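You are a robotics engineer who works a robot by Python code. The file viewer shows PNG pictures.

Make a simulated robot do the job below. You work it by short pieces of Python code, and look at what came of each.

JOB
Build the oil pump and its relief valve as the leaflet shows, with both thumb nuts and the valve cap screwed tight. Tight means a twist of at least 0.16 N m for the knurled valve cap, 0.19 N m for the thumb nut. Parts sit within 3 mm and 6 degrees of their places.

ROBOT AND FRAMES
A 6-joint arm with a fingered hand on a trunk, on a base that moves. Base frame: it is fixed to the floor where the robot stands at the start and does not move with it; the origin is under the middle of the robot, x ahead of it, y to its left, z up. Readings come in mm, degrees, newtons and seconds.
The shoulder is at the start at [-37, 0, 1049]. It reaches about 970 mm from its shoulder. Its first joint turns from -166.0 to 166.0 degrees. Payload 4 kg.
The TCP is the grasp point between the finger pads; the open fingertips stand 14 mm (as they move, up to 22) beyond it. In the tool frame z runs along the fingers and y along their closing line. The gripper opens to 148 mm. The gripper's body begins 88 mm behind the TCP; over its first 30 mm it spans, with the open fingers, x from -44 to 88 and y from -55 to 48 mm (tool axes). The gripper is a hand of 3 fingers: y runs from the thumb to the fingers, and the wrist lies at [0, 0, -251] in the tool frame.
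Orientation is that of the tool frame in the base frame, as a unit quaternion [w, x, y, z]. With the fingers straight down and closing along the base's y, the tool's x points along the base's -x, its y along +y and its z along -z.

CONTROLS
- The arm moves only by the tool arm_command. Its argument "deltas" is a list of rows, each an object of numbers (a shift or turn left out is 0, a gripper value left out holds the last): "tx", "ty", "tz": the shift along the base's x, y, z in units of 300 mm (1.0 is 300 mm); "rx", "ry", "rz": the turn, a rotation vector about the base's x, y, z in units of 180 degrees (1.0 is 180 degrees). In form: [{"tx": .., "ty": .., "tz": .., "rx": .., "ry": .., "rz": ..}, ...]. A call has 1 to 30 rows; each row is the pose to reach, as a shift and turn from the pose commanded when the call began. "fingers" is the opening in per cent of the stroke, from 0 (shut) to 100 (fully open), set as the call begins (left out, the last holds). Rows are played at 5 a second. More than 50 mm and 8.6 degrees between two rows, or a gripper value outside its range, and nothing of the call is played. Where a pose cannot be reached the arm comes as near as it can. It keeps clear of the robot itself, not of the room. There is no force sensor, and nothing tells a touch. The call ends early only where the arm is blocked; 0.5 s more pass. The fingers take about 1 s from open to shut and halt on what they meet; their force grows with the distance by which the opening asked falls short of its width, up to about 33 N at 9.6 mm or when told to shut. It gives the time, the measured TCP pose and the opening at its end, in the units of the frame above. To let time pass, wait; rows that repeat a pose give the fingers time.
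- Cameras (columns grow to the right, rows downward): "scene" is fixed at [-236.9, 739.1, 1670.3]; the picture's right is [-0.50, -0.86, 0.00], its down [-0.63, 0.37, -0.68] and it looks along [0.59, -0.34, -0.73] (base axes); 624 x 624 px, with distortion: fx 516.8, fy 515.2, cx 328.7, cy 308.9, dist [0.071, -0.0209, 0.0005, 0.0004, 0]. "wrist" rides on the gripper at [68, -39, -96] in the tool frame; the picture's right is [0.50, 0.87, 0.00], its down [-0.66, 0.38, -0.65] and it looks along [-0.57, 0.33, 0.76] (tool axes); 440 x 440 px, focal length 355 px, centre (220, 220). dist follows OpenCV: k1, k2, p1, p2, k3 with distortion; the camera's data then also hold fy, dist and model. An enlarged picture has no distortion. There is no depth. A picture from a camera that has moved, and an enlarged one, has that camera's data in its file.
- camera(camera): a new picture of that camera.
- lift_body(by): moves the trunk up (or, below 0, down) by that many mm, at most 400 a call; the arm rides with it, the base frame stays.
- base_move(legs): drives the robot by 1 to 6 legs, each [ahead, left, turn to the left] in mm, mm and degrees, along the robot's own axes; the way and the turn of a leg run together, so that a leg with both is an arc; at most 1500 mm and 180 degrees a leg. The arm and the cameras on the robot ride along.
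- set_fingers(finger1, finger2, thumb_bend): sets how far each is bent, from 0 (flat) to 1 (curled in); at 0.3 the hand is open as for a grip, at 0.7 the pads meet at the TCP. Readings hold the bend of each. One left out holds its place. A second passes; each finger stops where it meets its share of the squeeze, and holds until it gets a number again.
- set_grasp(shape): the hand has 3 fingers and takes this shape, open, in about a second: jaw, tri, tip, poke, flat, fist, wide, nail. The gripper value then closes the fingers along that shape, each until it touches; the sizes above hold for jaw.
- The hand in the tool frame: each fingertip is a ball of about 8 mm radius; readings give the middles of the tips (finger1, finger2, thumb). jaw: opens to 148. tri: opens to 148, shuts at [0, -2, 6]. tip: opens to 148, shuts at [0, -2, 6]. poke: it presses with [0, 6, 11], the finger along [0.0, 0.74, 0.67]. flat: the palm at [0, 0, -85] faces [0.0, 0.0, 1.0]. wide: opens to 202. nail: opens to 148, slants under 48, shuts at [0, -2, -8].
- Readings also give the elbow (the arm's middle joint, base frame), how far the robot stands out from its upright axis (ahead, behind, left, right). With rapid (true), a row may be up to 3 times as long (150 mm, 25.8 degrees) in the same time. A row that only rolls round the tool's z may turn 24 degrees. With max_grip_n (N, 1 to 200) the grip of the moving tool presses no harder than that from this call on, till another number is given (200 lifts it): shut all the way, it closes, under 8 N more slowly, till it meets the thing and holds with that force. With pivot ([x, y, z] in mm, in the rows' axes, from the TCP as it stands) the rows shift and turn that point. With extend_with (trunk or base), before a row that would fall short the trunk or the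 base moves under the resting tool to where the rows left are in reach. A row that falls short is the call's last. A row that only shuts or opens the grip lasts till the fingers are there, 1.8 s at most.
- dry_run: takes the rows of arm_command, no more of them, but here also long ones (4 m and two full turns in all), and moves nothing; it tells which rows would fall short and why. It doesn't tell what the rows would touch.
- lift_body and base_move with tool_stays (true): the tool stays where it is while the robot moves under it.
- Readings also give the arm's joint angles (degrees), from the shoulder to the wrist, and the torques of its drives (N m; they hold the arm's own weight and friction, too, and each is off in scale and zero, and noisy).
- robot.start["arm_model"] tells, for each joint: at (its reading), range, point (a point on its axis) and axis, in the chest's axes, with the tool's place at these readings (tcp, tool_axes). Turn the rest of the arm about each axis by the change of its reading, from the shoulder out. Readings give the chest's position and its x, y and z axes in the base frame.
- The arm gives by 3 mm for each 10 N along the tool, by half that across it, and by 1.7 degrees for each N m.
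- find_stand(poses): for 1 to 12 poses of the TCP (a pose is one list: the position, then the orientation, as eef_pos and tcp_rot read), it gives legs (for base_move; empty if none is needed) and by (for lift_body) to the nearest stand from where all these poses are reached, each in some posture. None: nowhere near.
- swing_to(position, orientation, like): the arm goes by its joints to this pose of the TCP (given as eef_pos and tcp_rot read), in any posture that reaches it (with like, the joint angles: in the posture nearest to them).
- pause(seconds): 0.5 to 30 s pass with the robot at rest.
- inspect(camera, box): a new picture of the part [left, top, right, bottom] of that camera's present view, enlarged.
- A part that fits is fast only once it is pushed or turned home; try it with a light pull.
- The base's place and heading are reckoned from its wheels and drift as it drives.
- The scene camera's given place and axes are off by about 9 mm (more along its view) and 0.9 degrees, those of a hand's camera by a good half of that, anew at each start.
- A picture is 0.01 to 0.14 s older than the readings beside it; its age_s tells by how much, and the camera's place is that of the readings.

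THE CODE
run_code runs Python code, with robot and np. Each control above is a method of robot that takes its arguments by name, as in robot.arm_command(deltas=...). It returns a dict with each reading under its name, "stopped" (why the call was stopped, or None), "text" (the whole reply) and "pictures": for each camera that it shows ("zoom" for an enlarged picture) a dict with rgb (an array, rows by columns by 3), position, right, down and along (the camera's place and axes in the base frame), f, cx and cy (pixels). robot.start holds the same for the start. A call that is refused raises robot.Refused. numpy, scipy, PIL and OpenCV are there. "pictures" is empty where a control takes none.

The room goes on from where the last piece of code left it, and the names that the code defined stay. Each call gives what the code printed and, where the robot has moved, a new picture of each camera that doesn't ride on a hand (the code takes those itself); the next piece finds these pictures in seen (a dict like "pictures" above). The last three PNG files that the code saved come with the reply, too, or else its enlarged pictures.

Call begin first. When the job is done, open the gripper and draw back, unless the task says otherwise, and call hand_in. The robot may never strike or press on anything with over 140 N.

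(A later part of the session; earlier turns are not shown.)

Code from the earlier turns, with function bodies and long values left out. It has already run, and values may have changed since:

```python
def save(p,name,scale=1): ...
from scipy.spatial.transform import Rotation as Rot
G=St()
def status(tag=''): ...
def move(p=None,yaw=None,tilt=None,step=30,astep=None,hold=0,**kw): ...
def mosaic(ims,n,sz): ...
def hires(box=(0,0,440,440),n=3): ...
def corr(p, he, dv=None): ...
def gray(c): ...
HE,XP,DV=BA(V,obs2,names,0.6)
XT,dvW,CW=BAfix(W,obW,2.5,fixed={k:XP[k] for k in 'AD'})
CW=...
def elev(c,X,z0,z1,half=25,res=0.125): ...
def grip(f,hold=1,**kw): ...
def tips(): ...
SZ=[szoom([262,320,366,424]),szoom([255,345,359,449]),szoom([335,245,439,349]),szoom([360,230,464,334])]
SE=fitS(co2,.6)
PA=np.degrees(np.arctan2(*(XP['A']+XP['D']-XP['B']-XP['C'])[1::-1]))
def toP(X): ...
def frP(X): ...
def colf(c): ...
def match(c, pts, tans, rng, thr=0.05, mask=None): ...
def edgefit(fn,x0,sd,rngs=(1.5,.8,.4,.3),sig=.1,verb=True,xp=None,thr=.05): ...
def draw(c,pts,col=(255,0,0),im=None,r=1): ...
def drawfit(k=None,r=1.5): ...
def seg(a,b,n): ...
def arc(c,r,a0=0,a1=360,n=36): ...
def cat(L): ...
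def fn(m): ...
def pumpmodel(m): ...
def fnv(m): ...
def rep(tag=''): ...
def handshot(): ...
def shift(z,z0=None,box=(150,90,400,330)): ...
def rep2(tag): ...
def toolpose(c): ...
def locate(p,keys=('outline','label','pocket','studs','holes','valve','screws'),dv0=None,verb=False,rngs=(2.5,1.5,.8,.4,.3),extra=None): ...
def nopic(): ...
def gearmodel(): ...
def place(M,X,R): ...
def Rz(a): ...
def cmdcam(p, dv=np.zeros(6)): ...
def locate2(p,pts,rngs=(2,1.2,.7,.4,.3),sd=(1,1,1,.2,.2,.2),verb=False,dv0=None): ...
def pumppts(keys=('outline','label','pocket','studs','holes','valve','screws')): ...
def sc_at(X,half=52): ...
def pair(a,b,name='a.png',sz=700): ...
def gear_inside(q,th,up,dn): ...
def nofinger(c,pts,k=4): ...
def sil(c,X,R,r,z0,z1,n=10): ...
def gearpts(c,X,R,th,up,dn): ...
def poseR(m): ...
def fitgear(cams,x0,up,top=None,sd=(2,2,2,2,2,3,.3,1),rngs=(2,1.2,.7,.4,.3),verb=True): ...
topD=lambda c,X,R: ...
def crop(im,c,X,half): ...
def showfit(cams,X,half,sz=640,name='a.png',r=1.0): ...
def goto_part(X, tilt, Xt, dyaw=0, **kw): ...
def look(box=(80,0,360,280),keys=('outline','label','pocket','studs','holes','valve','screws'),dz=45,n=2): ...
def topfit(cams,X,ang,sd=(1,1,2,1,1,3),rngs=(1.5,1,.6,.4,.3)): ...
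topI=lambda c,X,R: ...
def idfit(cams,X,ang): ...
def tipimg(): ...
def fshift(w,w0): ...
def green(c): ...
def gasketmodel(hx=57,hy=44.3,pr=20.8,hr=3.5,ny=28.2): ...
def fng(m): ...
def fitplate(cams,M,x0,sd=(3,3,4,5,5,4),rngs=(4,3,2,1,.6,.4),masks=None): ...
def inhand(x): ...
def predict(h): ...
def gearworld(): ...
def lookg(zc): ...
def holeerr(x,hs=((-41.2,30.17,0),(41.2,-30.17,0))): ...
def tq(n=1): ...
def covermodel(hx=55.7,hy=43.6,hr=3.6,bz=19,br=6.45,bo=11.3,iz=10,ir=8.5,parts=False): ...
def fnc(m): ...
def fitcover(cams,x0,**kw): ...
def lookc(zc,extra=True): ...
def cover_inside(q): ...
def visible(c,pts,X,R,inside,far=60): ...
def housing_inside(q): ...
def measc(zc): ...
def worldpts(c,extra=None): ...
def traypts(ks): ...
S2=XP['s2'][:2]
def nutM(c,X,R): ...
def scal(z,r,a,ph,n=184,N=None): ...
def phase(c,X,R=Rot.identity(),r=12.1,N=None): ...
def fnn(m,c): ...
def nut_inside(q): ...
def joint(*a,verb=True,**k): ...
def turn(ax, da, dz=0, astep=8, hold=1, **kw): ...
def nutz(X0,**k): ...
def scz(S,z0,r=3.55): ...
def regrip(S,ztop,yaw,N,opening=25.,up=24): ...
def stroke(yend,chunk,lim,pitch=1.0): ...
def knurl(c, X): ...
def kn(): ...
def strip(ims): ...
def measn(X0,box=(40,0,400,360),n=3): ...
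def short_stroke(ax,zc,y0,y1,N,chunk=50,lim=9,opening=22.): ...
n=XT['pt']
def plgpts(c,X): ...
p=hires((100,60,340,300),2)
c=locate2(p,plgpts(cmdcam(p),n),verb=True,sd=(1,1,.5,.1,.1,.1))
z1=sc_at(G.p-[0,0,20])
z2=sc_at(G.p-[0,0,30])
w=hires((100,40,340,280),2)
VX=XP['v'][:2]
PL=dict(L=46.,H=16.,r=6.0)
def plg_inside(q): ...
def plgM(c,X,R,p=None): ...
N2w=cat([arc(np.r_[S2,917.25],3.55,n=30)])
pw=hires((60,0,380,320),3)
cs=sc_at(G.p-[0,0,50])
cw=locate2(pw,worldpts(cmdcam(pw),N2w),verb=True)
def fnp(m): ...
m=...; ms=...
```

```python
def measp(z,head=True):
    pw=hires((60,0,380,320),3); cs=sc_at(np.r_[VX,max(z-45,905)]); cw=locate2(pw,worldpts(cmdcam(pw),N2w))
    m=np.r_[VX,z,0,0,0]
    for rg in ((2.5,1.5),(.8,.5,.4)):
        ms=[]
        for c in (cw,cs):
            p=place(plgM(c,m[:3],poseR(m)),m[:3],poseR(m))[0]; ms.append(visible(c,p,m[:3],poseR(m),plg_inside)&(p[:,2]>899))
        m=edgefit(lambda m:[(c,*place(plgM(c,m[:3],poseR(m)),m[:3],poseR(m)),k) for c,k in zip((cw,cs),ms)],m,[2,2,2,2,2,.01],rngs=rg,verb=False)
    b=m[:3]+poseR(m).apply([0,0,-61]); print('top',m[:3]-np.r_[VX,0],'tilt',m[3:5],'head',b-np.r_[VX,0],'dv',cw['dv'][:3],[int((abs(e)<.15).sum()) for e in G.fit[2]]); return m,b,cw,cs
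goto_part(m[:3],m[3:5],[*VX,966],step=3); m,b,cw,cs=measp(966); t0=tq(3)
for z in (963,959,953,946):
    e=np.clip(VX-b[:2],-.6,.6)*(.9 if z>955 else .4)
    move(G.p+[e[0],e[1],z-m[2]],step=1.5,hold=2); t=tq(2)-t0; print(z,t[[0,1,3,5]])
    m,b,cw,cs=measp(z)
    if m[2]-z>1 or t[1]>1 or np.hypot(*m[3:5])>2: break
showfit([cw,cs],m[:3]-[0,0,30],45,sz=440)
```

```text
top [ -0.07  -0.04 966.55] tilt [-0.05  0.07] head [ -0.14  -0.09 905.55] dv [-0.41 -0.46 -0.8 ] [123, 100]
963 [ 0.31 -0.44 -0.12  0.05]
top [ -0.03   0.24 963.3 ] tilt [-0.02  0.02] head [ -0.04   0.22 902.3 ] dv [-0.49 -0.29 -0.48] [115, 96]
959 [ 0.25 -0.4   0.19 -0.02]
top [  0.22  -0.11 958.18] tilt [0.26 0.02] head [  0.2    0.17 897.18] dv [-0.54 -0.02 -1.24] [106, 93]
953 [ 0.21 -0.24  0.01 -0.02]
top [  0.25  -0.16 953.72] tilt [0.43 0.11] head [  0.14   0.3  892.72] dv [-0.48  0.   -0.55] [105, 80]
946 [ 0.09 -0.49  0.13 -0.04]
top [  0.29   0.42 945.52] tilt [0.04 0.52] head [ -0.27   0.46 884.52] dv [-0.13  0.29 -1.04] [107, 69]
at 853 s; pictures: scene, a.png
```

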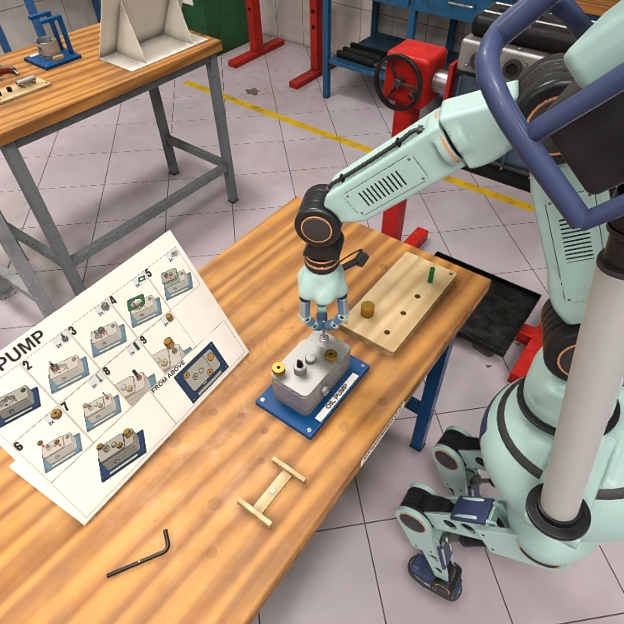

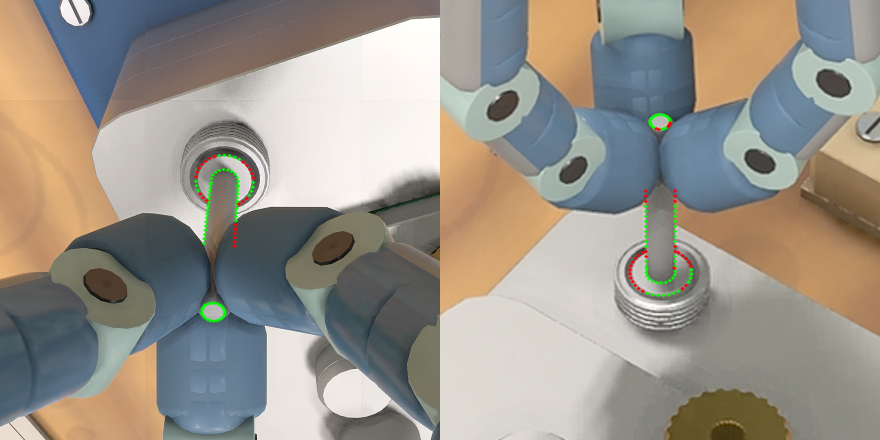

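```python
def meastop(z):
    pw=hires((60,0,380,320),2); cs=sc_at(np.r_[VX,z-10]); cw=locate2(pw,worldpts(cmdcam(pw),N2w))
    m=edgefit(lambda m:[(c,*arc(m,2.0,n=30)) for c in (cw,cs)],np.r_[VX,z],[1,1,3],rngs=(2,1.2,.6,.4),verb=False)
    print('top',m-np.r_[VX,0],'dv',cw['dv'][:3],[int((abs(e)<.15).sum()) for e in G.fit[2]]); return m,cw,cs
for z in (939,933,928,924,920,917.5,915.2):
    e=np.clip(VX-m[:2],-.5,.5)*.4
    move(G.p+[e[0],e[1],z-m[2]],step=1.5,hold=2); t=tq(2)-t0; print(z,t[[0,1,3,5]],tips()[:,2])
    m,cw,cs=meastop(z)
    if m[2]-z>1.1 or t[3]>.7: break
showfit([cw,cs],m[:3]-[0,0,10],35,sz=440)
```

```text
939 [ 0.17 -0.88  0.14  0.03] [4.6 5.  5.4]
top [ -0.11  -0.38 939.1 ] dv [-0.29 -0.03 -1.35] [30, 24]
933 [-0.01 -0.95  0.19  0.05] [4.6 5.  5.3]
top [ -0.22  -0.22 933.56] dv [-0.46 -0.26 -0.92] [30, 27]
928 [-0.01 -1.14  0.3   0.06] [4.6 5.  5.3]
top [ -0.11   0.43 928.29] dv [-0.5   0.64 -1.13] [30, 23]
924 [ 0.16 -1.3   0.37 -0.02] [4.6 5.  5.3]
top [  0.16   0.28 923.73] dv [-0.28  0.27 -0.91] [30, 23]
920 [ 0.29 -1.35  0.57  0.02] [4.6 6.3 6.2]
top [  0.38   0.05 920.02] dv [-0.2   0.48 -0.76] [30, 22]
917.5 [ 0.   -1.44  0.42  0.06] [4.6 6.3 6.2]
top [  0.05  -0.34 917.24] dv [-0.38  0.13 -1.03] [30, 17]
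915.2 [ 0.25 -1.38  0.25  0.04] [6.6 5.3 6.2]
top [  0.08  -0.64 914.77] dv [-0.35  0.09 -1.21] [30, 16]
at 865 s; pictures: scene, a.png
```

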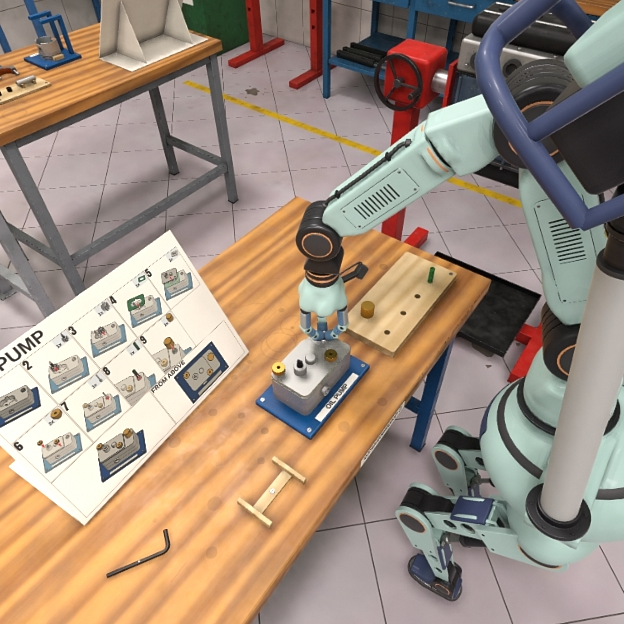

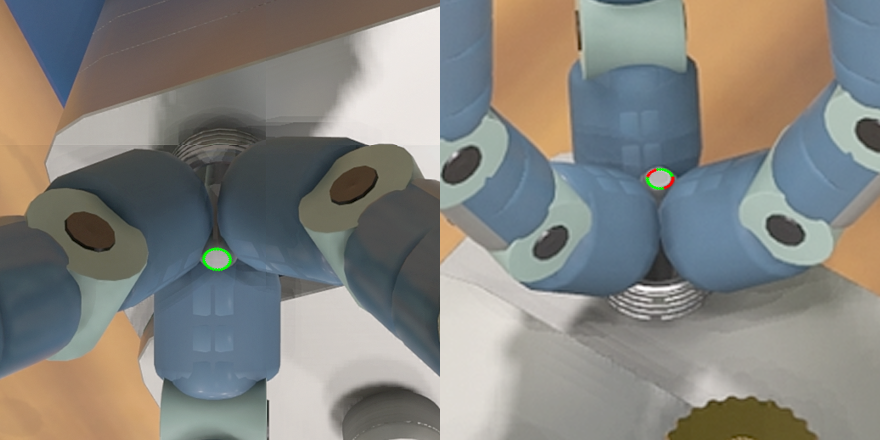

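```python
grip(14,hold=3); move(G.p+[0,0,25],step=8,hold=2)
pw=hires((60,0,380,320),3); cs=sc_at(np.r_[VX,900]); cw=locate2(pw,worldpts(cmdcam(pw),N2w),verb=True)
save(np.hstack([elev(cw,np.r_[VX,0],875,925,half=20,res=.1),elev(cs,np.r_[VX,0],875,925,half=20,res=.1)]),'a.png')
```

```text
x [-1.28  0.18 -0.14 -0.11 -0.15  0.1 ] sd [0.05 0.06 0.08 0.04 0.04 0.03] inl [249] / [628]
at 868 s; pictures: scene, a.png
```

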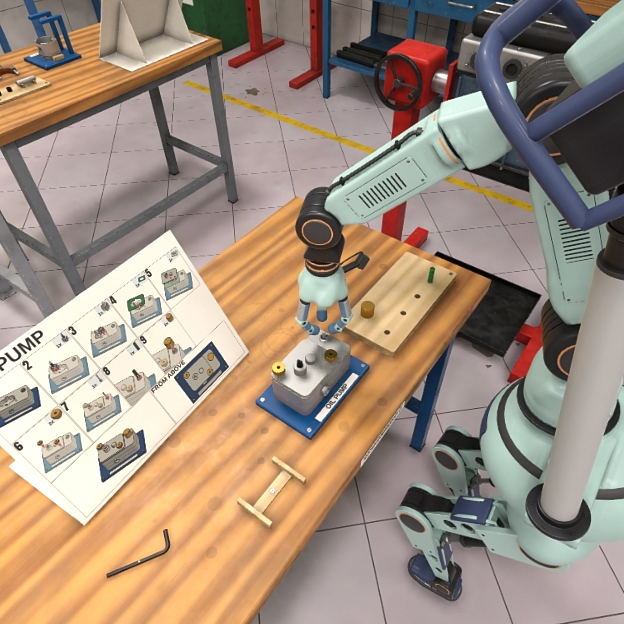

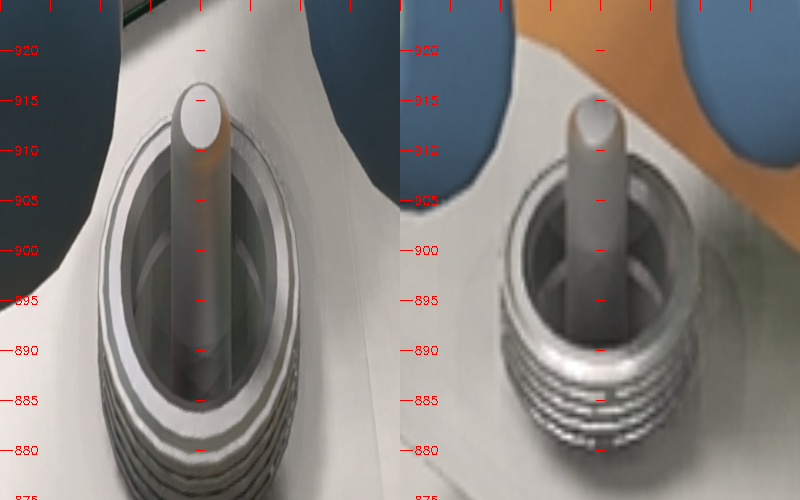

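```python
mt=edgefit(lambda m:[(c,*arc(m,2.0,n=30)) for c in (cw,cs)],np.r_[VX,913.3],[1,1,3],rngs=(1,.6,.4)); print(mt-np.r_[VX,0]); PT=mt.copy()
n=XT['sp']
move(G.p+[0,0,45],tilt=[0,0,0],step=15); move([n[0],n[1],975],yaw=62,fingers=20.); move([n[0],n[1],908],step=12,hold=2)
T1w=cat([seg(XT['T1']+Rz(PA).apply([-3,s,0]),XT['T1']+Rz(PA).apply([3,s,0]),8) for s in(-.55,.55)])
c=locate2(hires((40,0,400,360),2),cat([traypts(['sp']),T1w]),verb=True,sd=(1,1,.5,.1,.1,.1))
move([n[0]-c['dv'][0],n[1]-c['dv'][1],884.2-c['dv'][2]],step=8,hold=2); status()
c=locate2(hires((100,60,340,300),2),cat([traypts(['sp']),T1w]),verb=True,sd=(1,1,.5,.1,.1,.1)); print(c['T']-n,tips())
showfit([c,sc_at(G.p)],n-[0,0,15],40,sz=440)
```

```text
x [333.28 409.53 913.04] sd [0.05 0.07 0.1 ] inl [30, 10] / [30, 30]
[  0.08   0.21 913.04]
x [-0.16  0.63  0.13  0.    0.   -0.  ] sd [0.12 0.31 0.46 0.1  0.1  0.1 ] inl [15] / [64]
 t 874.7 pos [398.5  80.8 883.4] err [-1.32 -0.75 -0.67] yaw 62.2 rerr [-0.16  0.04  0.16] w 29.7 q7 -164.8 
x [-0.61 -0.11 -0.46 -0.01  0.    0.  ] sd [0.06 0.34 0.4  0.1  0.1  0.1 ] inl [45] / [64]
[-0.45 -0.74 -0.4 ] [[ 20.   11.1   5.6]
 [-19.9  11.3   5.9]
 [ -0.1 -22.7   6.6]]
at 875 s; pictures: scene, a.png
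```

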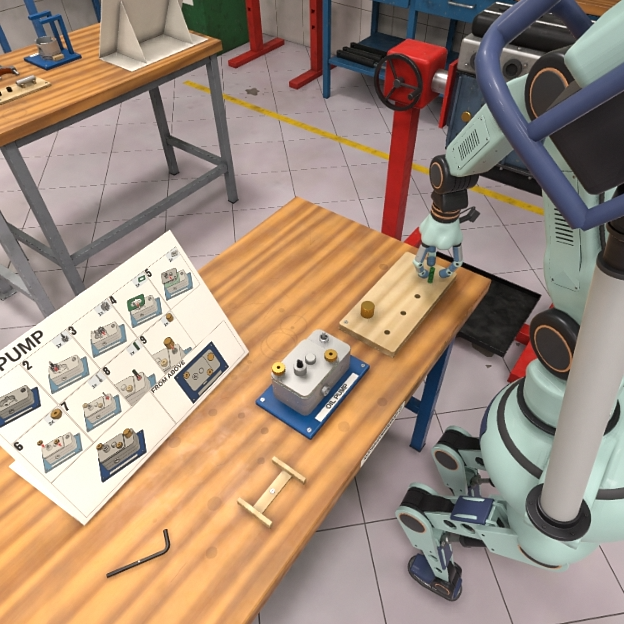

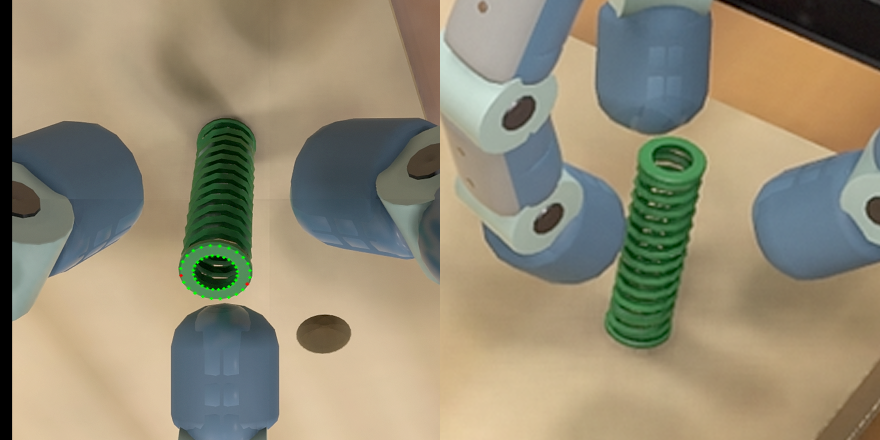

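```python
move(G.p+[.45,.7,0],hold=2); grip(0,hold=6,max_grip_n=4); status(); print(tips())
z1=sc_at(G.p-[0,0,20])
move(G.p+[0,0,8],step=3); move(G.p+[0,0,24],step=6,hold=2); status(); print(tips())
z2=sc_at(G.p-[0,0,30]); w=hires((100,40,340,280),2)
save(mosaic([z1,z2,w],3,440),'a.png')
```

```text
t 878.1 pos [398.6  80.8 883.5] err [-1.67 -1.45 -0.57] yaw 62.2 rerr [-0.16  0.04  0.16] w 7.6 q7 -164.8 
[[  9.7   6.1   4.7]
 [-12.3   7.3   6. ]
 [ -0.2 -10.3   5.8]]
 t 880.4 pos [399.1  81.5 915.7] err [-1.17 -0.75 -0.37] yaw 62.1 rerr [-0.2  -0.12  0.1 ] w 7.5 q7 -163.9 
[[ 10.1   5.7   5.9]
 [-12.3   7.3   6. ]
 [ -0.2 -10.3   5.8]]
at 880 s; pictures: scene, a.png
```

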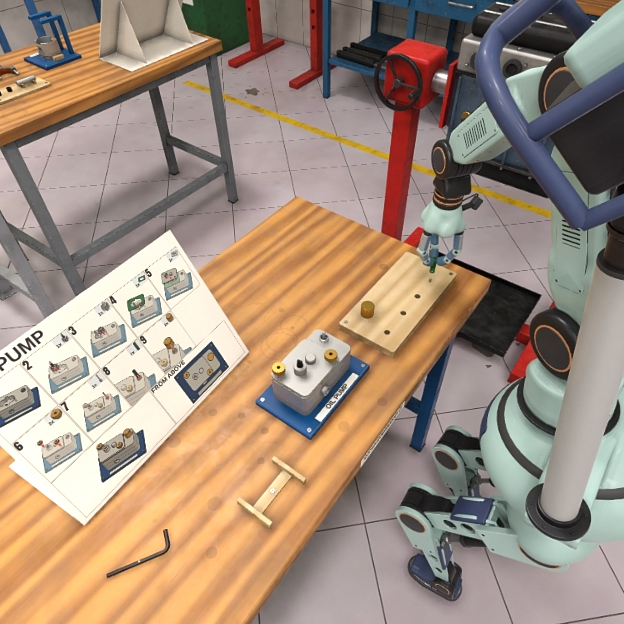

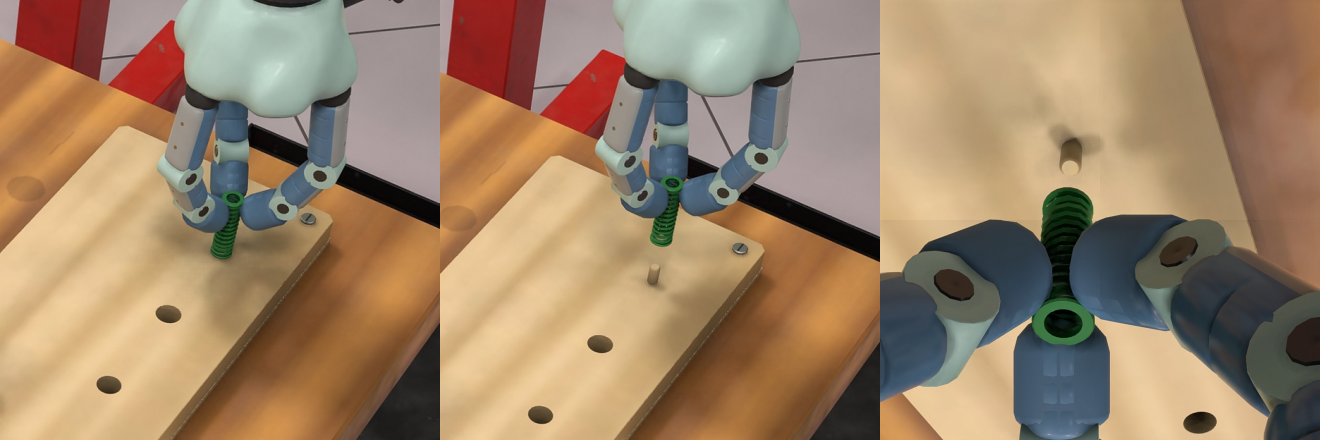

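```python
move(G.p+[0,0,70],step=12); move([*VX,986],yaw=66,step=15); move([*VX,966],step=8,hold=2); status(); print(tips())
SL=[42.4]
def spr_inside(q):
    r=np.hypot(q[...,0],q[...,1]); z=q[...,2]; return (r<5.6)&(r>3.9)&(z<-.2)&(z>-SL[0]+.2)
def sprM(c,X,R,L):
    return cat([arc([0,0,0],3.7,n=36),arc([0,0,0],5.85,n=36),arc([0,0,-L],5.85,n=60),sil(c,X,R,5.75,-L+1,-18,24)])
def meass(z,fitL=False,m0=None):
    pw=hires((60,0,380,320),3); cs=sc_at(np.r_[VX,max(z-35,905)]); cw=locate2(pw,worldpts(cmdcam(pw),N2w))
    m=np.r_[VX,z,0,0,0,SL[0]] if m0 is None else np.r_[m0[:6],SL[0]]
    for rg in ((3,2),(1,.6,.5)):
        ms=[]
        for c in (cw,cs):
            p=place(sprM(c,m[:3],poseR(m),m[6]),m[:3],poseR(m))[0]; ms.append(visible(c,p,m[:3],poseR(m),spr_inside)&(p[:,2]>899))
        m=edgefit(lambda m:[(c,*place(sprM(c,m[:3],poseR(m),m[6]),m[:3],poseR(m)),k) for c,k in zip((cw,cs),ms)],m,[2,2,2,3,3,.01,1 if fitL else .01],rngs=rg,verb=False)
    b=m[:3]+poseR(m).apply([0,0,-m[6]]); print('top',m[:3]-np.r_[VX,0],'tilt',m[3:5],'L %.2f'%m[6],'bottom',b-np.r_[PT[:2],0],'dv',cw['dv'][:3],[int((abs(e)<.15).sum()) for e in G.fit[2]]); return m,b,cw,cs
m,b,cw,cs=meass(965.5,True,np.r_[G.p+G.R.apply([-.8,.9,0]),0,0,0])
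showfit([cw,cs],m[:3]-[0,0,30],38,sz=520)
```

```text
t 888.1 pos [332.4 408.1 965.9] err [-0.8  -1.22 -0.1 ] yaw 65.9 rerr [ 0.03 -0.25 -0.08] w 7.7 q7 -107.6 
[[  9.7   5.5   5.8]
 [-10.8   7.5   5.1]
 [ -0.2 -10.3   5.8]]
top [ -2.25   1.33 966.09] tilt [ 0.86 -2.87] L 42.35 bottom [ -0.22   1.76 923.79] dv [-0.25 -0.05 -0.52] [115, 120]
at 888 s; pictures: scene, a.png
```

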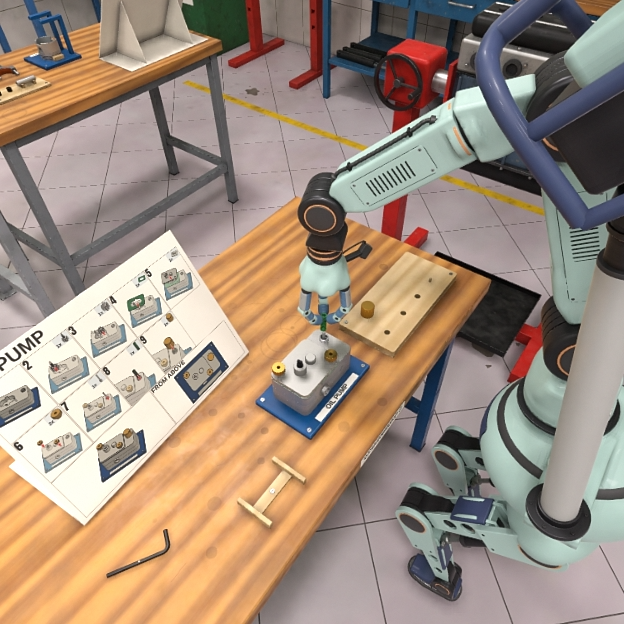

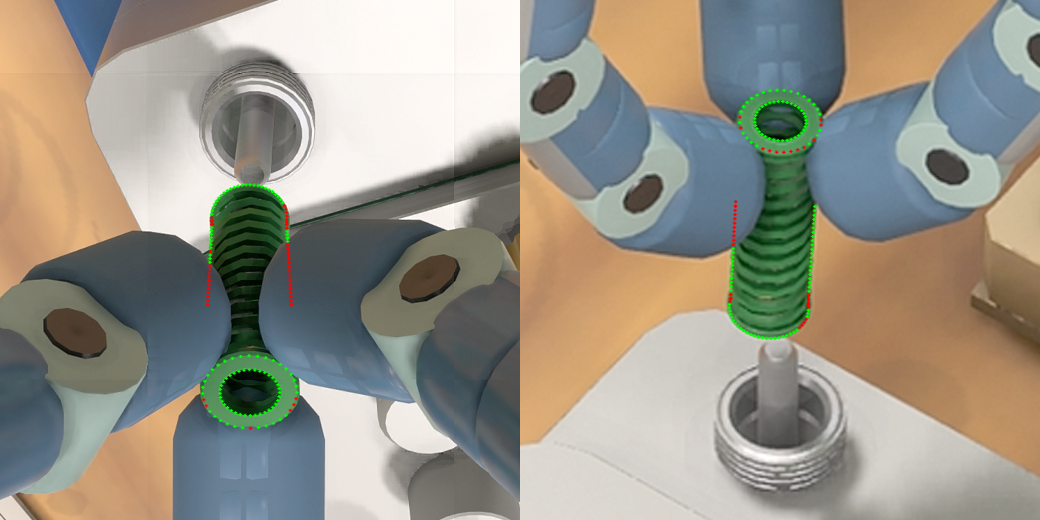

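```python
SL[0]=42.35
goto_part(m[:3],m[3:5],[*PT[:2],960],step=2,astep=1.5); m,b,cw,cs=meass(960); t0=tq(3)
for z in (957,953,948,943,938):
    tg=PT[:2] if z>945 else VX
    e=np.clip(tg-b[:2],-.6,.6)*(.9 if z>950 else .6)
    move(G.p+[e[0],e[1],z-m[2]],step=1.2,hold=2); t=tq(2)-t0; print(z,t[[0,1,3,5]])
    m,b,cw,cs=meass(z)
    if m[2]-z>1.1 or t[3]>.7 or np.hypot(*m[3:5])>2: break
showfit([cw,cs],m[:3]-[0,0,25],38,sz=440)
```

```text
top [  0.09  -0.37 959.88] tilt [-0.14  0.3 ] L 42.35 bottom [ -0.21  -0.69 917.53] dv [-0.28 -0.58 -0.69] [121, 123]
957 [ 0.06 -0.32  0.06  0.07]
top [  1.28   0.33 956.48] tilt [-1.27  4.  ] L 42.35 bottom [ -1.76  -0.82 914.25] dv [-0.23 -0.51 -1.2 ] [123, 122]
at 892 s; pictures: scene, a.png
```

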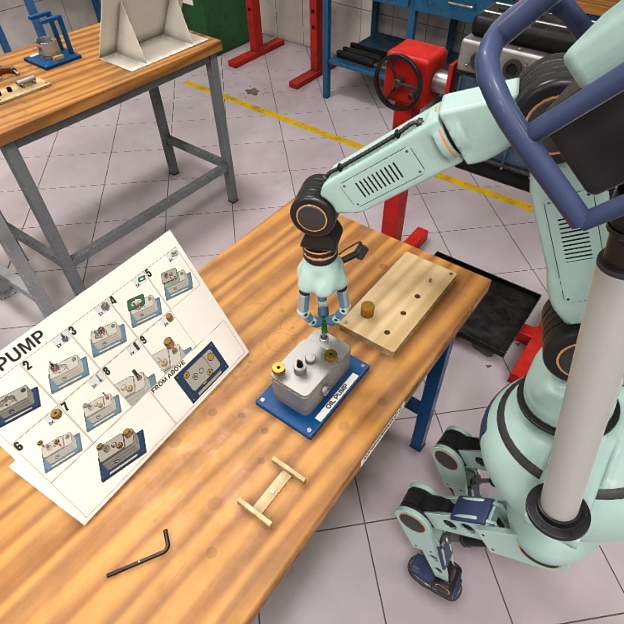

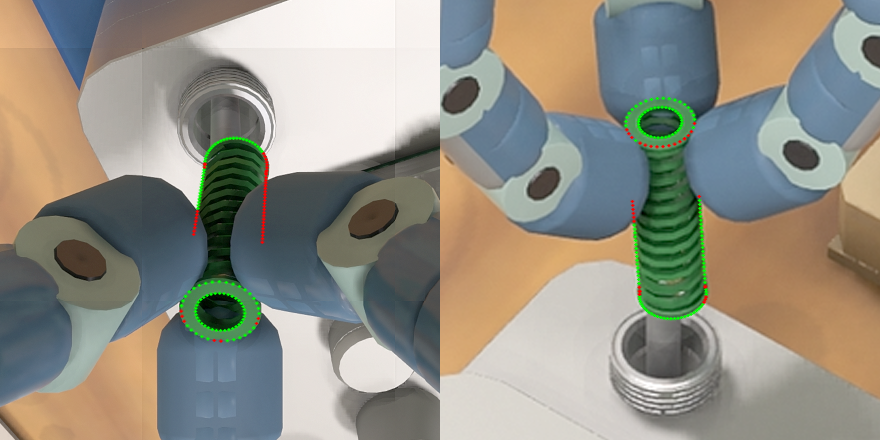

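```python
print(tips().ravel())
for k in range(3):
    G.last=robot.pause(seconds=.7); print(tips().ravel(),G.last['grip_width']); m,b,cw,cs=meass(m[2],m0=m)
nopic()
```

```text
[ 10.1   6.1   5.7 -12.    6.7   5.5  -0.2 -10.3   5.8]
[ 11.    6.4   6.5 -11.    7.1   6.   -0.2 -10.3   5.8] 7.1
top [  0.59  -0.   956.18] tilt [0.18 0.54] L 42.35 bottom [  0.11  -0.08 913.83] dv [-0.24 -0.54 -1.19] [122, 128]
[ 11.    6.4   6.5 -11.    7.1   6.   -0.2 -10.3   5.8] 7.1
top [  0.6    0.01 956.18] tilt [0.17 0.53] L 42.35 bottom [  0.12  -0.08 913.84] dv [-0.23 -0.54 -1.18] [116, 129]
[ 11.    6.4   6.5 -11.    7.1   6.   -0.2 -10.3   5.8] 7.1
top [  0.6    0.01 956.18] tilt [0.18 0.53] L 42.35 bottom [  0.13  -0.07 913.83] dv [-0.24 -0.54 -1.19] [120, 125]
at 894 s; pictures: scene, a.png
```

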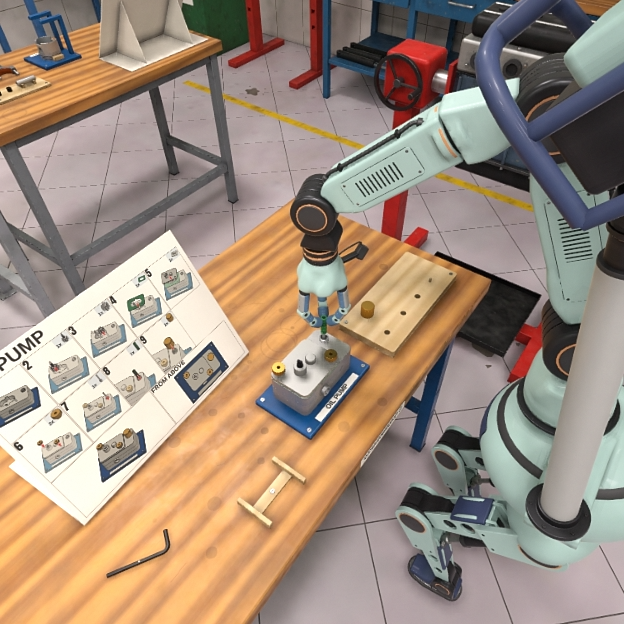

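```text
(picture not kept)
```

```python
for z in (952.5,948,943.5,939):
    e=np.clip(VX-m[:2],-.5,.5)*.6*(z<950)
    move(G.p+[e[0],e[1],z-m[2]],step=1.3,hold=2); t=tq(2)-t0; print(z,t[[0,1,3,5]])
    m,b,cw,cs=meass(z)
    if m[2]-z>1.1 or t[3]>.7 or np.hypot(*m[3:5])>3 or np.hypot(*(b[:2]-VX))>1.3: break
showfit([cw,cs],m[:3]-[0,0,25],38,sz=440)
```

```text
952.5 [ 0.05 -0.2   0.14  0.05]
top [  0.9    0.56 953.59] tilt [-2.15  2.64] L 42.35 bottom [ -1.14  -1.24 911.31] dv [-0.18 -0.42 -0.48] [119, 117]
at 896 s; pictures: scene, a.png
```

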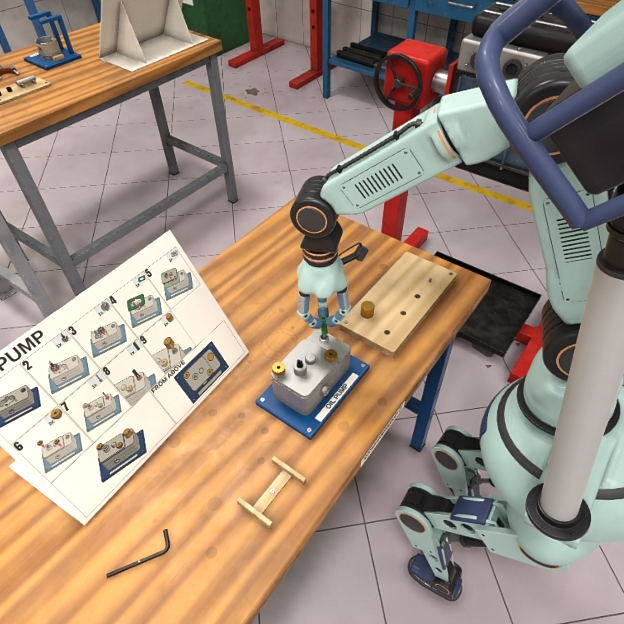

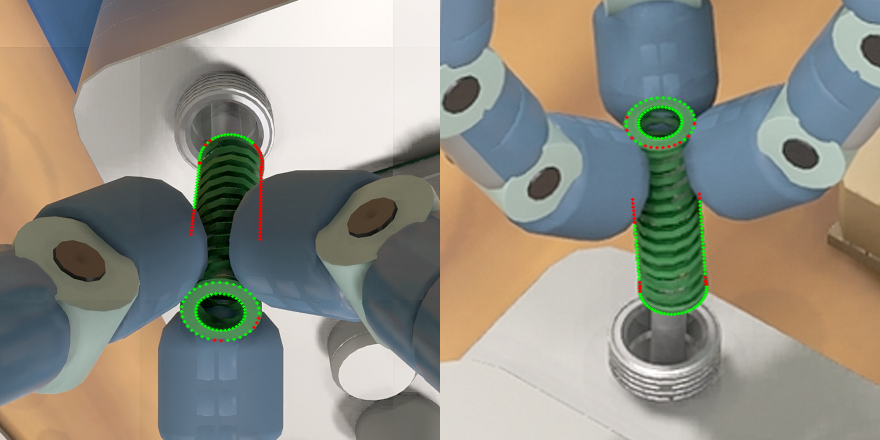

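```python
def stemfit(cams,ztop):
    piv=np.r_[VX,860]
    def fn(a):
        R=Rot.from_rotvec(np.radians([a[0],a[1],0])); return [(c,*place(sil(c,piv,R,3.0,34,ztop-860,14),piv,R)) for c in cams]
    a=edgefit(fn,[0,0],[2,2],rngs=(1.5,.8,.4),verb=False); t=Rot.from_rotvec(np.radians([a[0],a[1],0])).apply([0,0,53]); print('stem top offset',t[:2],[int((abs(e)<.15).sum()) for e in G.fit[2]])
stemfit([cw,cs],903)
G.last=robot.pause(seconds=.7); m,b,cw,cs=meass(m[2],m0=m); stemfit([cw,cs],903)
move(G.p+[0,0,-2],step=1,hold=2); print(tq(2)-t0); m,b,cw,cs=meass(m[2]-2,m0=m-[0,0,2,0,0,0,0]); stemfit([cw,cs],902)
showfit([cw,cs],np.r_[VX,908],18,sz=440)
```

```text
stem top offset [-0.63 -0.49] [20, 15]
top [  0.9    0.56 953.58] tilt [-2.12  2.66] L 42.35 bottom [ -1.14  -1.22 911.3 ] dv [-0.17 -0.38 -0.53] [116, 116]
stem top offset [-0.63 -0.49] [20, 15]
[-0.05 -0.27  0.25  0.18  0.05  0.05 -0.03]
top [  0.43   0.85 951.17] tilt [-2.18  2.61] L 42.35 bottom [ -1.58  -0.98 908.9 ] dv [-0.64 -0.13 -0.91] [123, 110]
stem top offset [-0.91 -0.35] [19, 17]
at 898 s; pictures: scene, a.png
```

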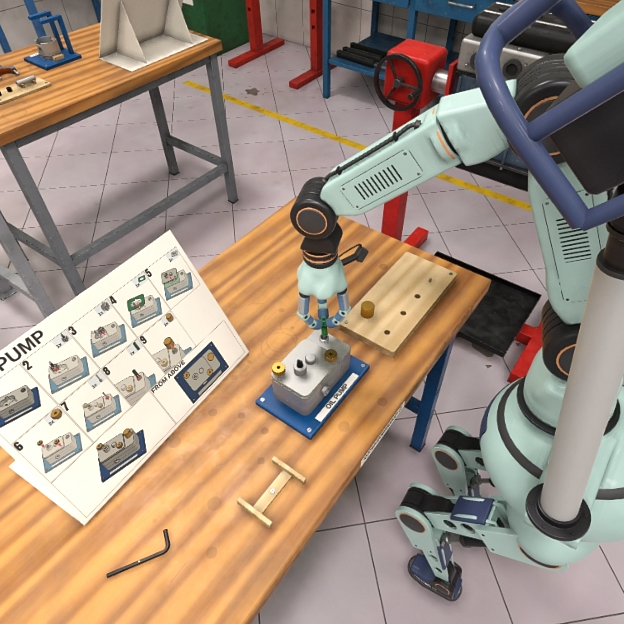

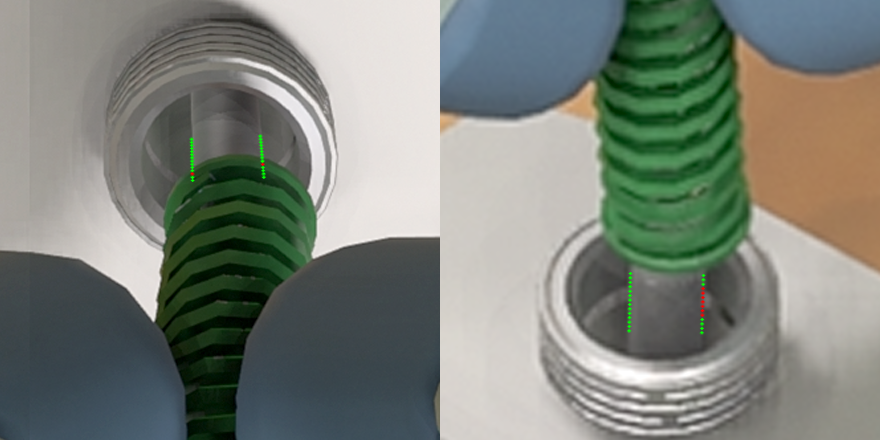

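```python
goto_part(m[:3],m[3:5]*.85,[*VX,948],step=1,astep=.8); m,b,cw,cs=meass(948)
for z in (944,940,936,930,924,919,915.5):
    if z>935: e=np.clip(VX-(m[:2]+b[:2])/2,-.6,.6)*.7
    else: e=np.clip(VX-m[:2],-.5,.5)*.5
    move(G.p+[e[0],e[1],z-m[2]],step=1.3,hold=2); t=tq(2)-t0; print(z,t[[0,1,3,5]],tips()[:,2])
    m,b,cw,cs=meass(z)
    if m[2]-z>1.3 or t[3]>1.0 or np.hypot(*m[3:5])>3.5: break
showfit([cw,cs],m[:3]-[0,0,15],32,sz=440)
```

```text
top [  0.03  -0.08 948.1 ] tilt [-0.18  0.52] L 42.35 bottom [ -0.43  -0.42 905.76] dv [-0.52 -0.16 -0.84] [124, 107]
944 [ 0.11  0.29  0.22 -0.05] [6.7 6.5 5.8]
top [ -0.34  -0.29 944.27] tilt [ 1.56 -1.53] L 42.35 bottom [  0.7    0.66 901.95] dv [-0.63 -0.1  -0.41] [123, 105]
940 [-0.05  0.35  0.42 -0.06] [5.1 5.  5.8]
top [ -0.08  -0.19 939.26] tilt [1.21 0.11] L 42.35 bottom [ -0.25   0.49 896.92] dv [-0.47  0.09 -1.41] [122, 93]
936 [0.01 0.29 0.17 0.01] [5.1 5.  5.8]
top [ -0.07  -0.27 936.53] tilt [1.65 0.25] L 42.35 bottom [ -0.34   0.73 894.2 ] dv [-0.55  0.24 -0.96] [121, 72]
930 [ 0.07 -0.26  0.25 -0.06] [6.3 5.  5.8]
top [  0.54  -0.55 929.92] tilt [1.72 0.11] L 42.35 bottom [  0.37   0.51 887.59] dv [-0.37  0.38 -1.17] [117, 77]
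924 [-0.01 -0.27  0.24 -0.07] [4.3 5.  5.8]
top [  0.35  -0.37 924.23] tilt [ 1.6  -0.55] L 42.35 bottom [  0.68   0.6  881.9 ] dv [-0.33 -0.12 -0.91] [114, 51]
919 [-0.04 -0.21  0.2  -0.05] [4.3 5.  5.8]
top [ -0.43   0.31 918.9 ] tilt [ 0.99 -1.37] L 42.35 bottom [  0.5    0.83 876.57] dv [-0.91  0.35 -1.06] [108, 61]
915.5 [-0.24 -0.19  0.54 -0.06] [5.8 5.  5.8]
top [  0.42  -0.32 915.45] tilt [ 1.39 -0.84] L 42.35 bottom [  0.96   0.5  873.12] dv [-0.52 -0.01 -0.97] [106, 64]
at 912 s; pictures: scene, a.png
```

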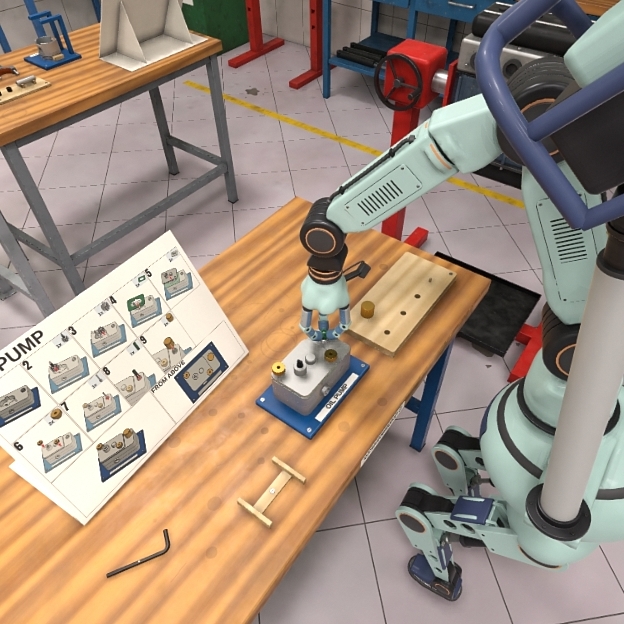

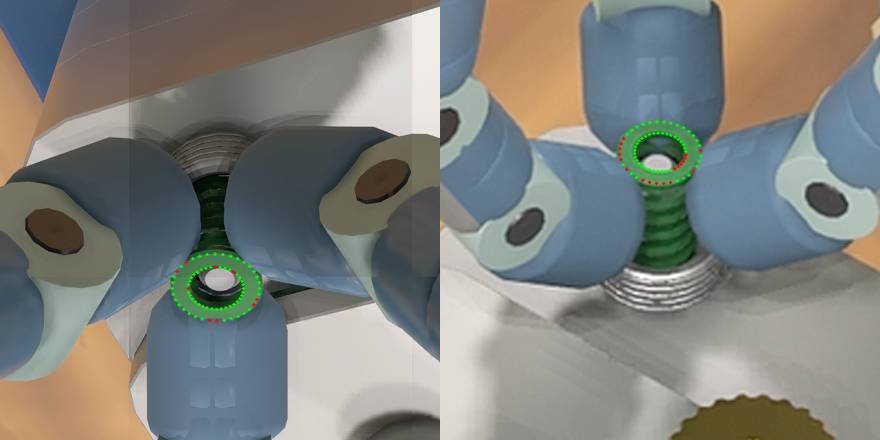

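```python
grip(16,hold=3); move(G.p+[0,0,25],step=8,hold=2)
m,b,cw,cs=meass(909.4); SP=m.copy()
im1=np.hstack([elev(cw,np.r_[VX,0],880,924,half=18,res=.1),elev(cs,np.r_[VX,0],880,924,half=18,res=.1)])
n=XT['cap']
move(G.p+[0,0,30],tilt=[0,0,0],step=15); move([n[0],n[1],960],yaw=66,fingers=36.); move([n[0],n[1],895],step=12,hold=2)
T2w=cat([seg(XT['T2']+Rz(PA).apply([-3,s,0]),XT['T2']+Rz(PA).apply([3,s,0]),8) for s in(-.55,.55)])
c=locate2(hires((0,0,440,440),3),cat([traypts(['cap']),T2w,pumppts(('outline','valve'))]),verb=True,sd=(1,1,.5,.1,.1,.1))
move([n[0]-c['dv'][0],n[1]-c['dv'][1],n[2]-4-c['dv'][2]],step=8,hold=2); status()
c=locate2(hires((60,20,380,340),2),cat([traypts(['cap']),T2w]),verb=True,sd=(1,1,.5,.1,.1,.1)); print(c['T']-n,tips())
save(np.hstack([im1,mosaic([c,sc_at(G.p)],2,440)]),'a.png')
```

```text
top [  0.07   0.22 909.14] tilt [ 0.43 -1.94] L 42.35 bottom [  1.42   0.33 866.81] dv [-1.15 -0.19 -0.78] [100, 48]
x [-0.57 -0.66 -1.35 -0.15 -0.06 -0.1 ] sd [0.05 0.11 0.19 0.06 0.06 0.03] inl [155] / [404]
 t 920.1 pos [385.4 266.6 866.3] err [-1.39 -1.92 -0.46] yaw 65.9 rerr [-0.1  -0.06 -0.08] w 53.2 q7 -132.7 
x [-0.26 -0.23 -0.67 -0.02 -0.   -0.  ] sd [0.04 0.17 0.2  0.09 0.1  0.09] inl [61] / [76]
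[ 0.31  0.43 -3.32] [[ 30.3  16.2   6. ]
 [-30.   16.3   5.8]
 [ -0.1 -35.4   6. ]]
at 920 s; pictures: scene, a.png
```

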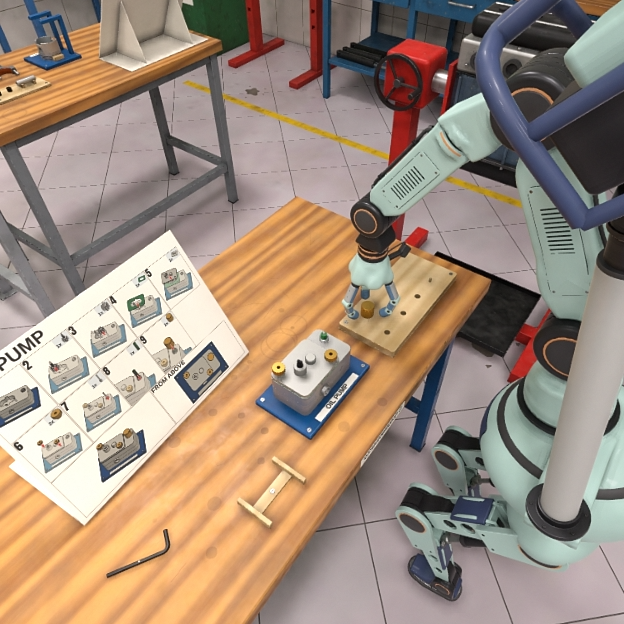

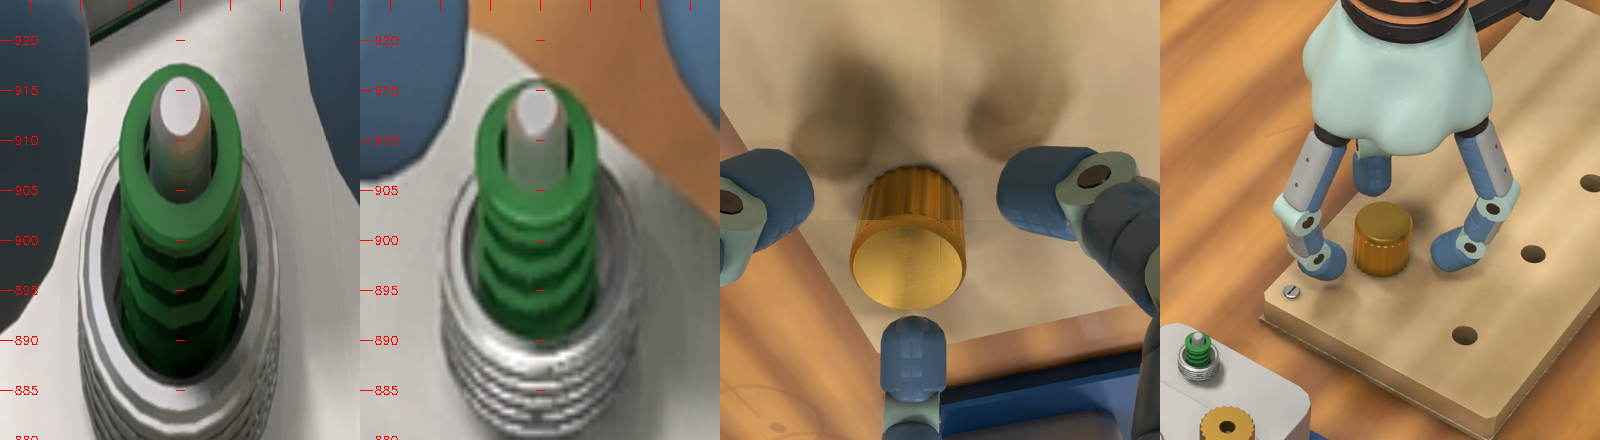

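```python
grip(0,hold=3,max_grip_n=10); status(); print(tips())
move(G.p+[0,0,12],step=4); move(G.p+[0,0,95],step=15); move([*VX,G.p[2]],step=20); move([*VX,948],step=8,hold=2); status(); print(tips())
def cap_inside(q):
    r=np.hypot(q[...,0],q[...,1]); z=q[...,2]; return (r<np.where(z>-1.5,13.5,14.4))&(z<-.2)&(z>-27.8)
def capM(c,X,R): return cat([arc([0,0,0],13.8,n=120),arc([0,0,-28],14.8,n=120),sil(c,X,R,15.0,-27,-3,16)])
def measc(X0,rngs=(3,1.8,.9,.6,.5)):
    pw=hires((40,0,400,360),3); cs=sc_at(np.array(X0)-[0,0,20]); c0=cmdcam(pw)
    x,cw=joint(pw,cs,capM,np.r_[X0,0,0,0],cap_inside,sdx=(3,3,3,2,2,.01),world=worldpts(c0,N2w),rngs=rngs,fmask=False); b=x[:3]+poseR(x).apply([0,0,-28]); print('   top',x[:3]-np.r_[VX,0],'bottom',b-np.r_[VX,0]); return x,b,cw,cs
xk,b,cw,cs=measc(G.p+[0,0,2.6])
showfit([cw,cs],xk[:3]-[0,0,20],42,sz=520)
```

```text
t 922.0 pos [385.5 266.6 866.1] err [-1.29 -1.92 -0.66] yaw 65.9 rerr [-0.1  -0.06 -0.08] w 24.8 q7 -132.7 
[[ 16.4   9.5   5.5]
 [-19.    9.7   5.1]
 [  0.5 -20.2   6.3]]
 t 928.5 pos [331.9 408.  948.1] err [-1.3  -1.32  0.1 ] yaw 65.9 rerr [-0.1  -0.06 -0.08] w 25.1 q7 -107.5 
[[ 17.2   8.8   6. ]
 [-17.8  10.    4.7]
 [  0.5 -20.2   6.3]]
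part [333.2  409.79 950.52   2.19  -1.23  -0.  ] dv [-0.36  0.72 -1.   -0.14 -0.15  0.17] inl [126, 98, 220] [167, 179, 303]
   top [  0.01   0.47 950.52] bottom [  0.61   1.54 922.55]
at 929 s; pictures: scene, a.png
```

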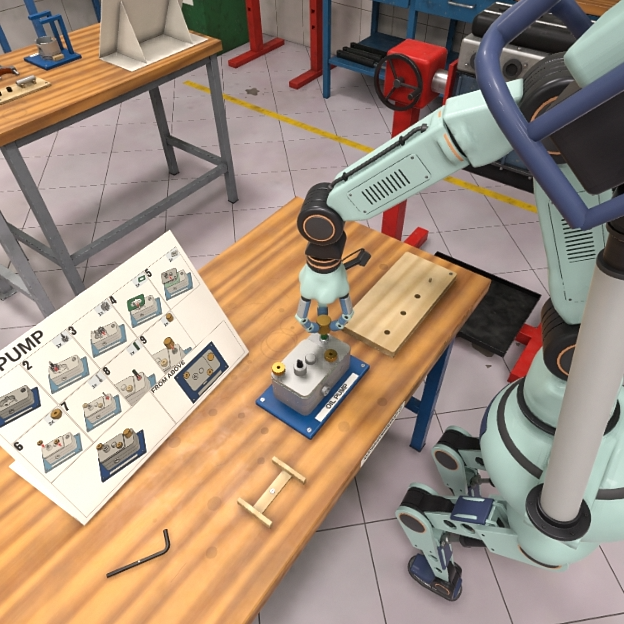

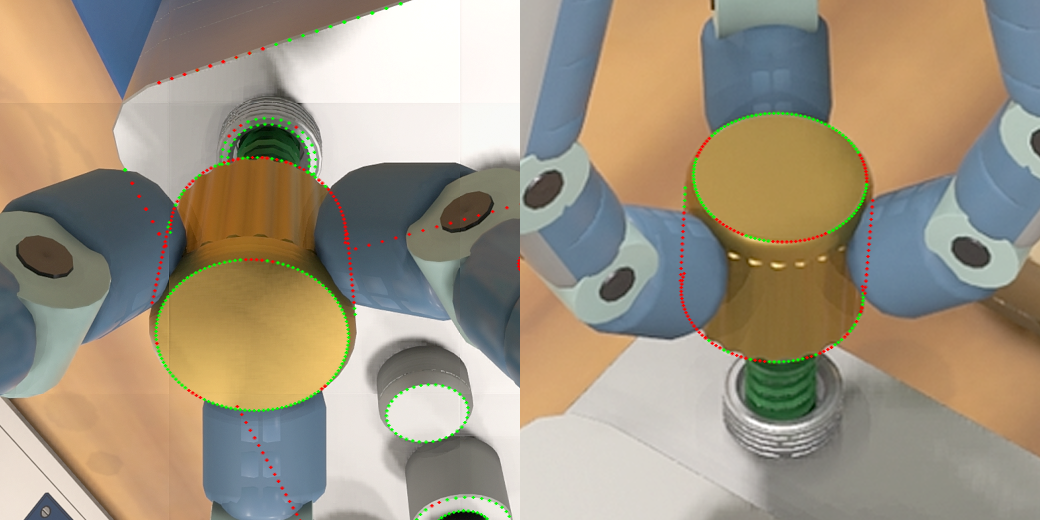

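```python
X=XT['cap']; I_=Rot.identity()
def capM2(c,X,R,h,rb,rt): return cat([arc([0,0,0],rt,n=120),arc([0,0,-h],rb,n=180)])
cams=[CW[i] for i in (0,1,3,4)]+[corr(SZ[2],SE)]
for c in cams: colf(c)
ms=[visible(c,place(capM2(c,X,I_,28,14.8,13.8),X,I_)[0],X,I_,cap_inside) for c in cams]
mc=edgefit(lambda m:[(c,*place(capM2(c,m[:3],I_,*m[3:]),m[:3],I_),k) for c,k in zip(cams,ms)],[*X,28,14.8,13.8],[.3,.3,.3,1,.5,.3],rngs=(1.2,.8,.6),sig=.2)
def capM(c,X,R): return capM2(c,X,R,*mc[3:])
def measc(X0,rngs=(3,1.8,.9,.7,.6),pw=None,cs=None):
    pw=hires((40,0,400,360),3) if pw is None else pw; cs=sc_at(np.array(X0)-[0,0,20]) if cs is None else cs; c0=cmdcam(pw)
    x,cw=joint(pw,cs,capM,np.r_[X0,0,0,0],cap_inside,sdx=(3,3,3,2,2,.01),world=worldpts(c0,N2w),rngs=rngs,fmask=False,verb=False); b=x[:3]+poseR(x).apply([0,0,-28]); print('   top',x[:3]-np.r_[VX,0],'tilt',x[3:5],'bottom',b-np.r_[VX,0],'dv',x is not None and cw['dv'][:3]); return x,b,cw,cs
xk,b,cw,cs=measc(xk[:3],pw=cw,cs=cs)
goto_part(xk[:3],xk[3:5],[*VX,943],step=2,astep=1.5); xk,b,cw,cs=measc(np.r_[VX,943])
showfit([cw,cs],xk[:3]-[0,0,20],36,sz=480)
```

```text
x [386.14 267.84 869.68  27.12  14.97  13.85] sd [0.03 0.02 0.05 0.1  0.04 0.02] inl [151, 136, 142, 131, 121] / [300, 300, 300, 300, 300]
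   top [ -0.01   0.53 950.47] tilt [ 2.02 -1.1 ] bottom [  0.53   1.51 922.49] dv [-0.38  0.71 -0.98]
   top [ -0.41   0.14 942.39] tilt [-0.6  -0.08] bottom [ -0.37  -0.15 914.4 ] dv [-0.82  0.76 -1.77]
at 930 s; pictures: scene, a.png
```

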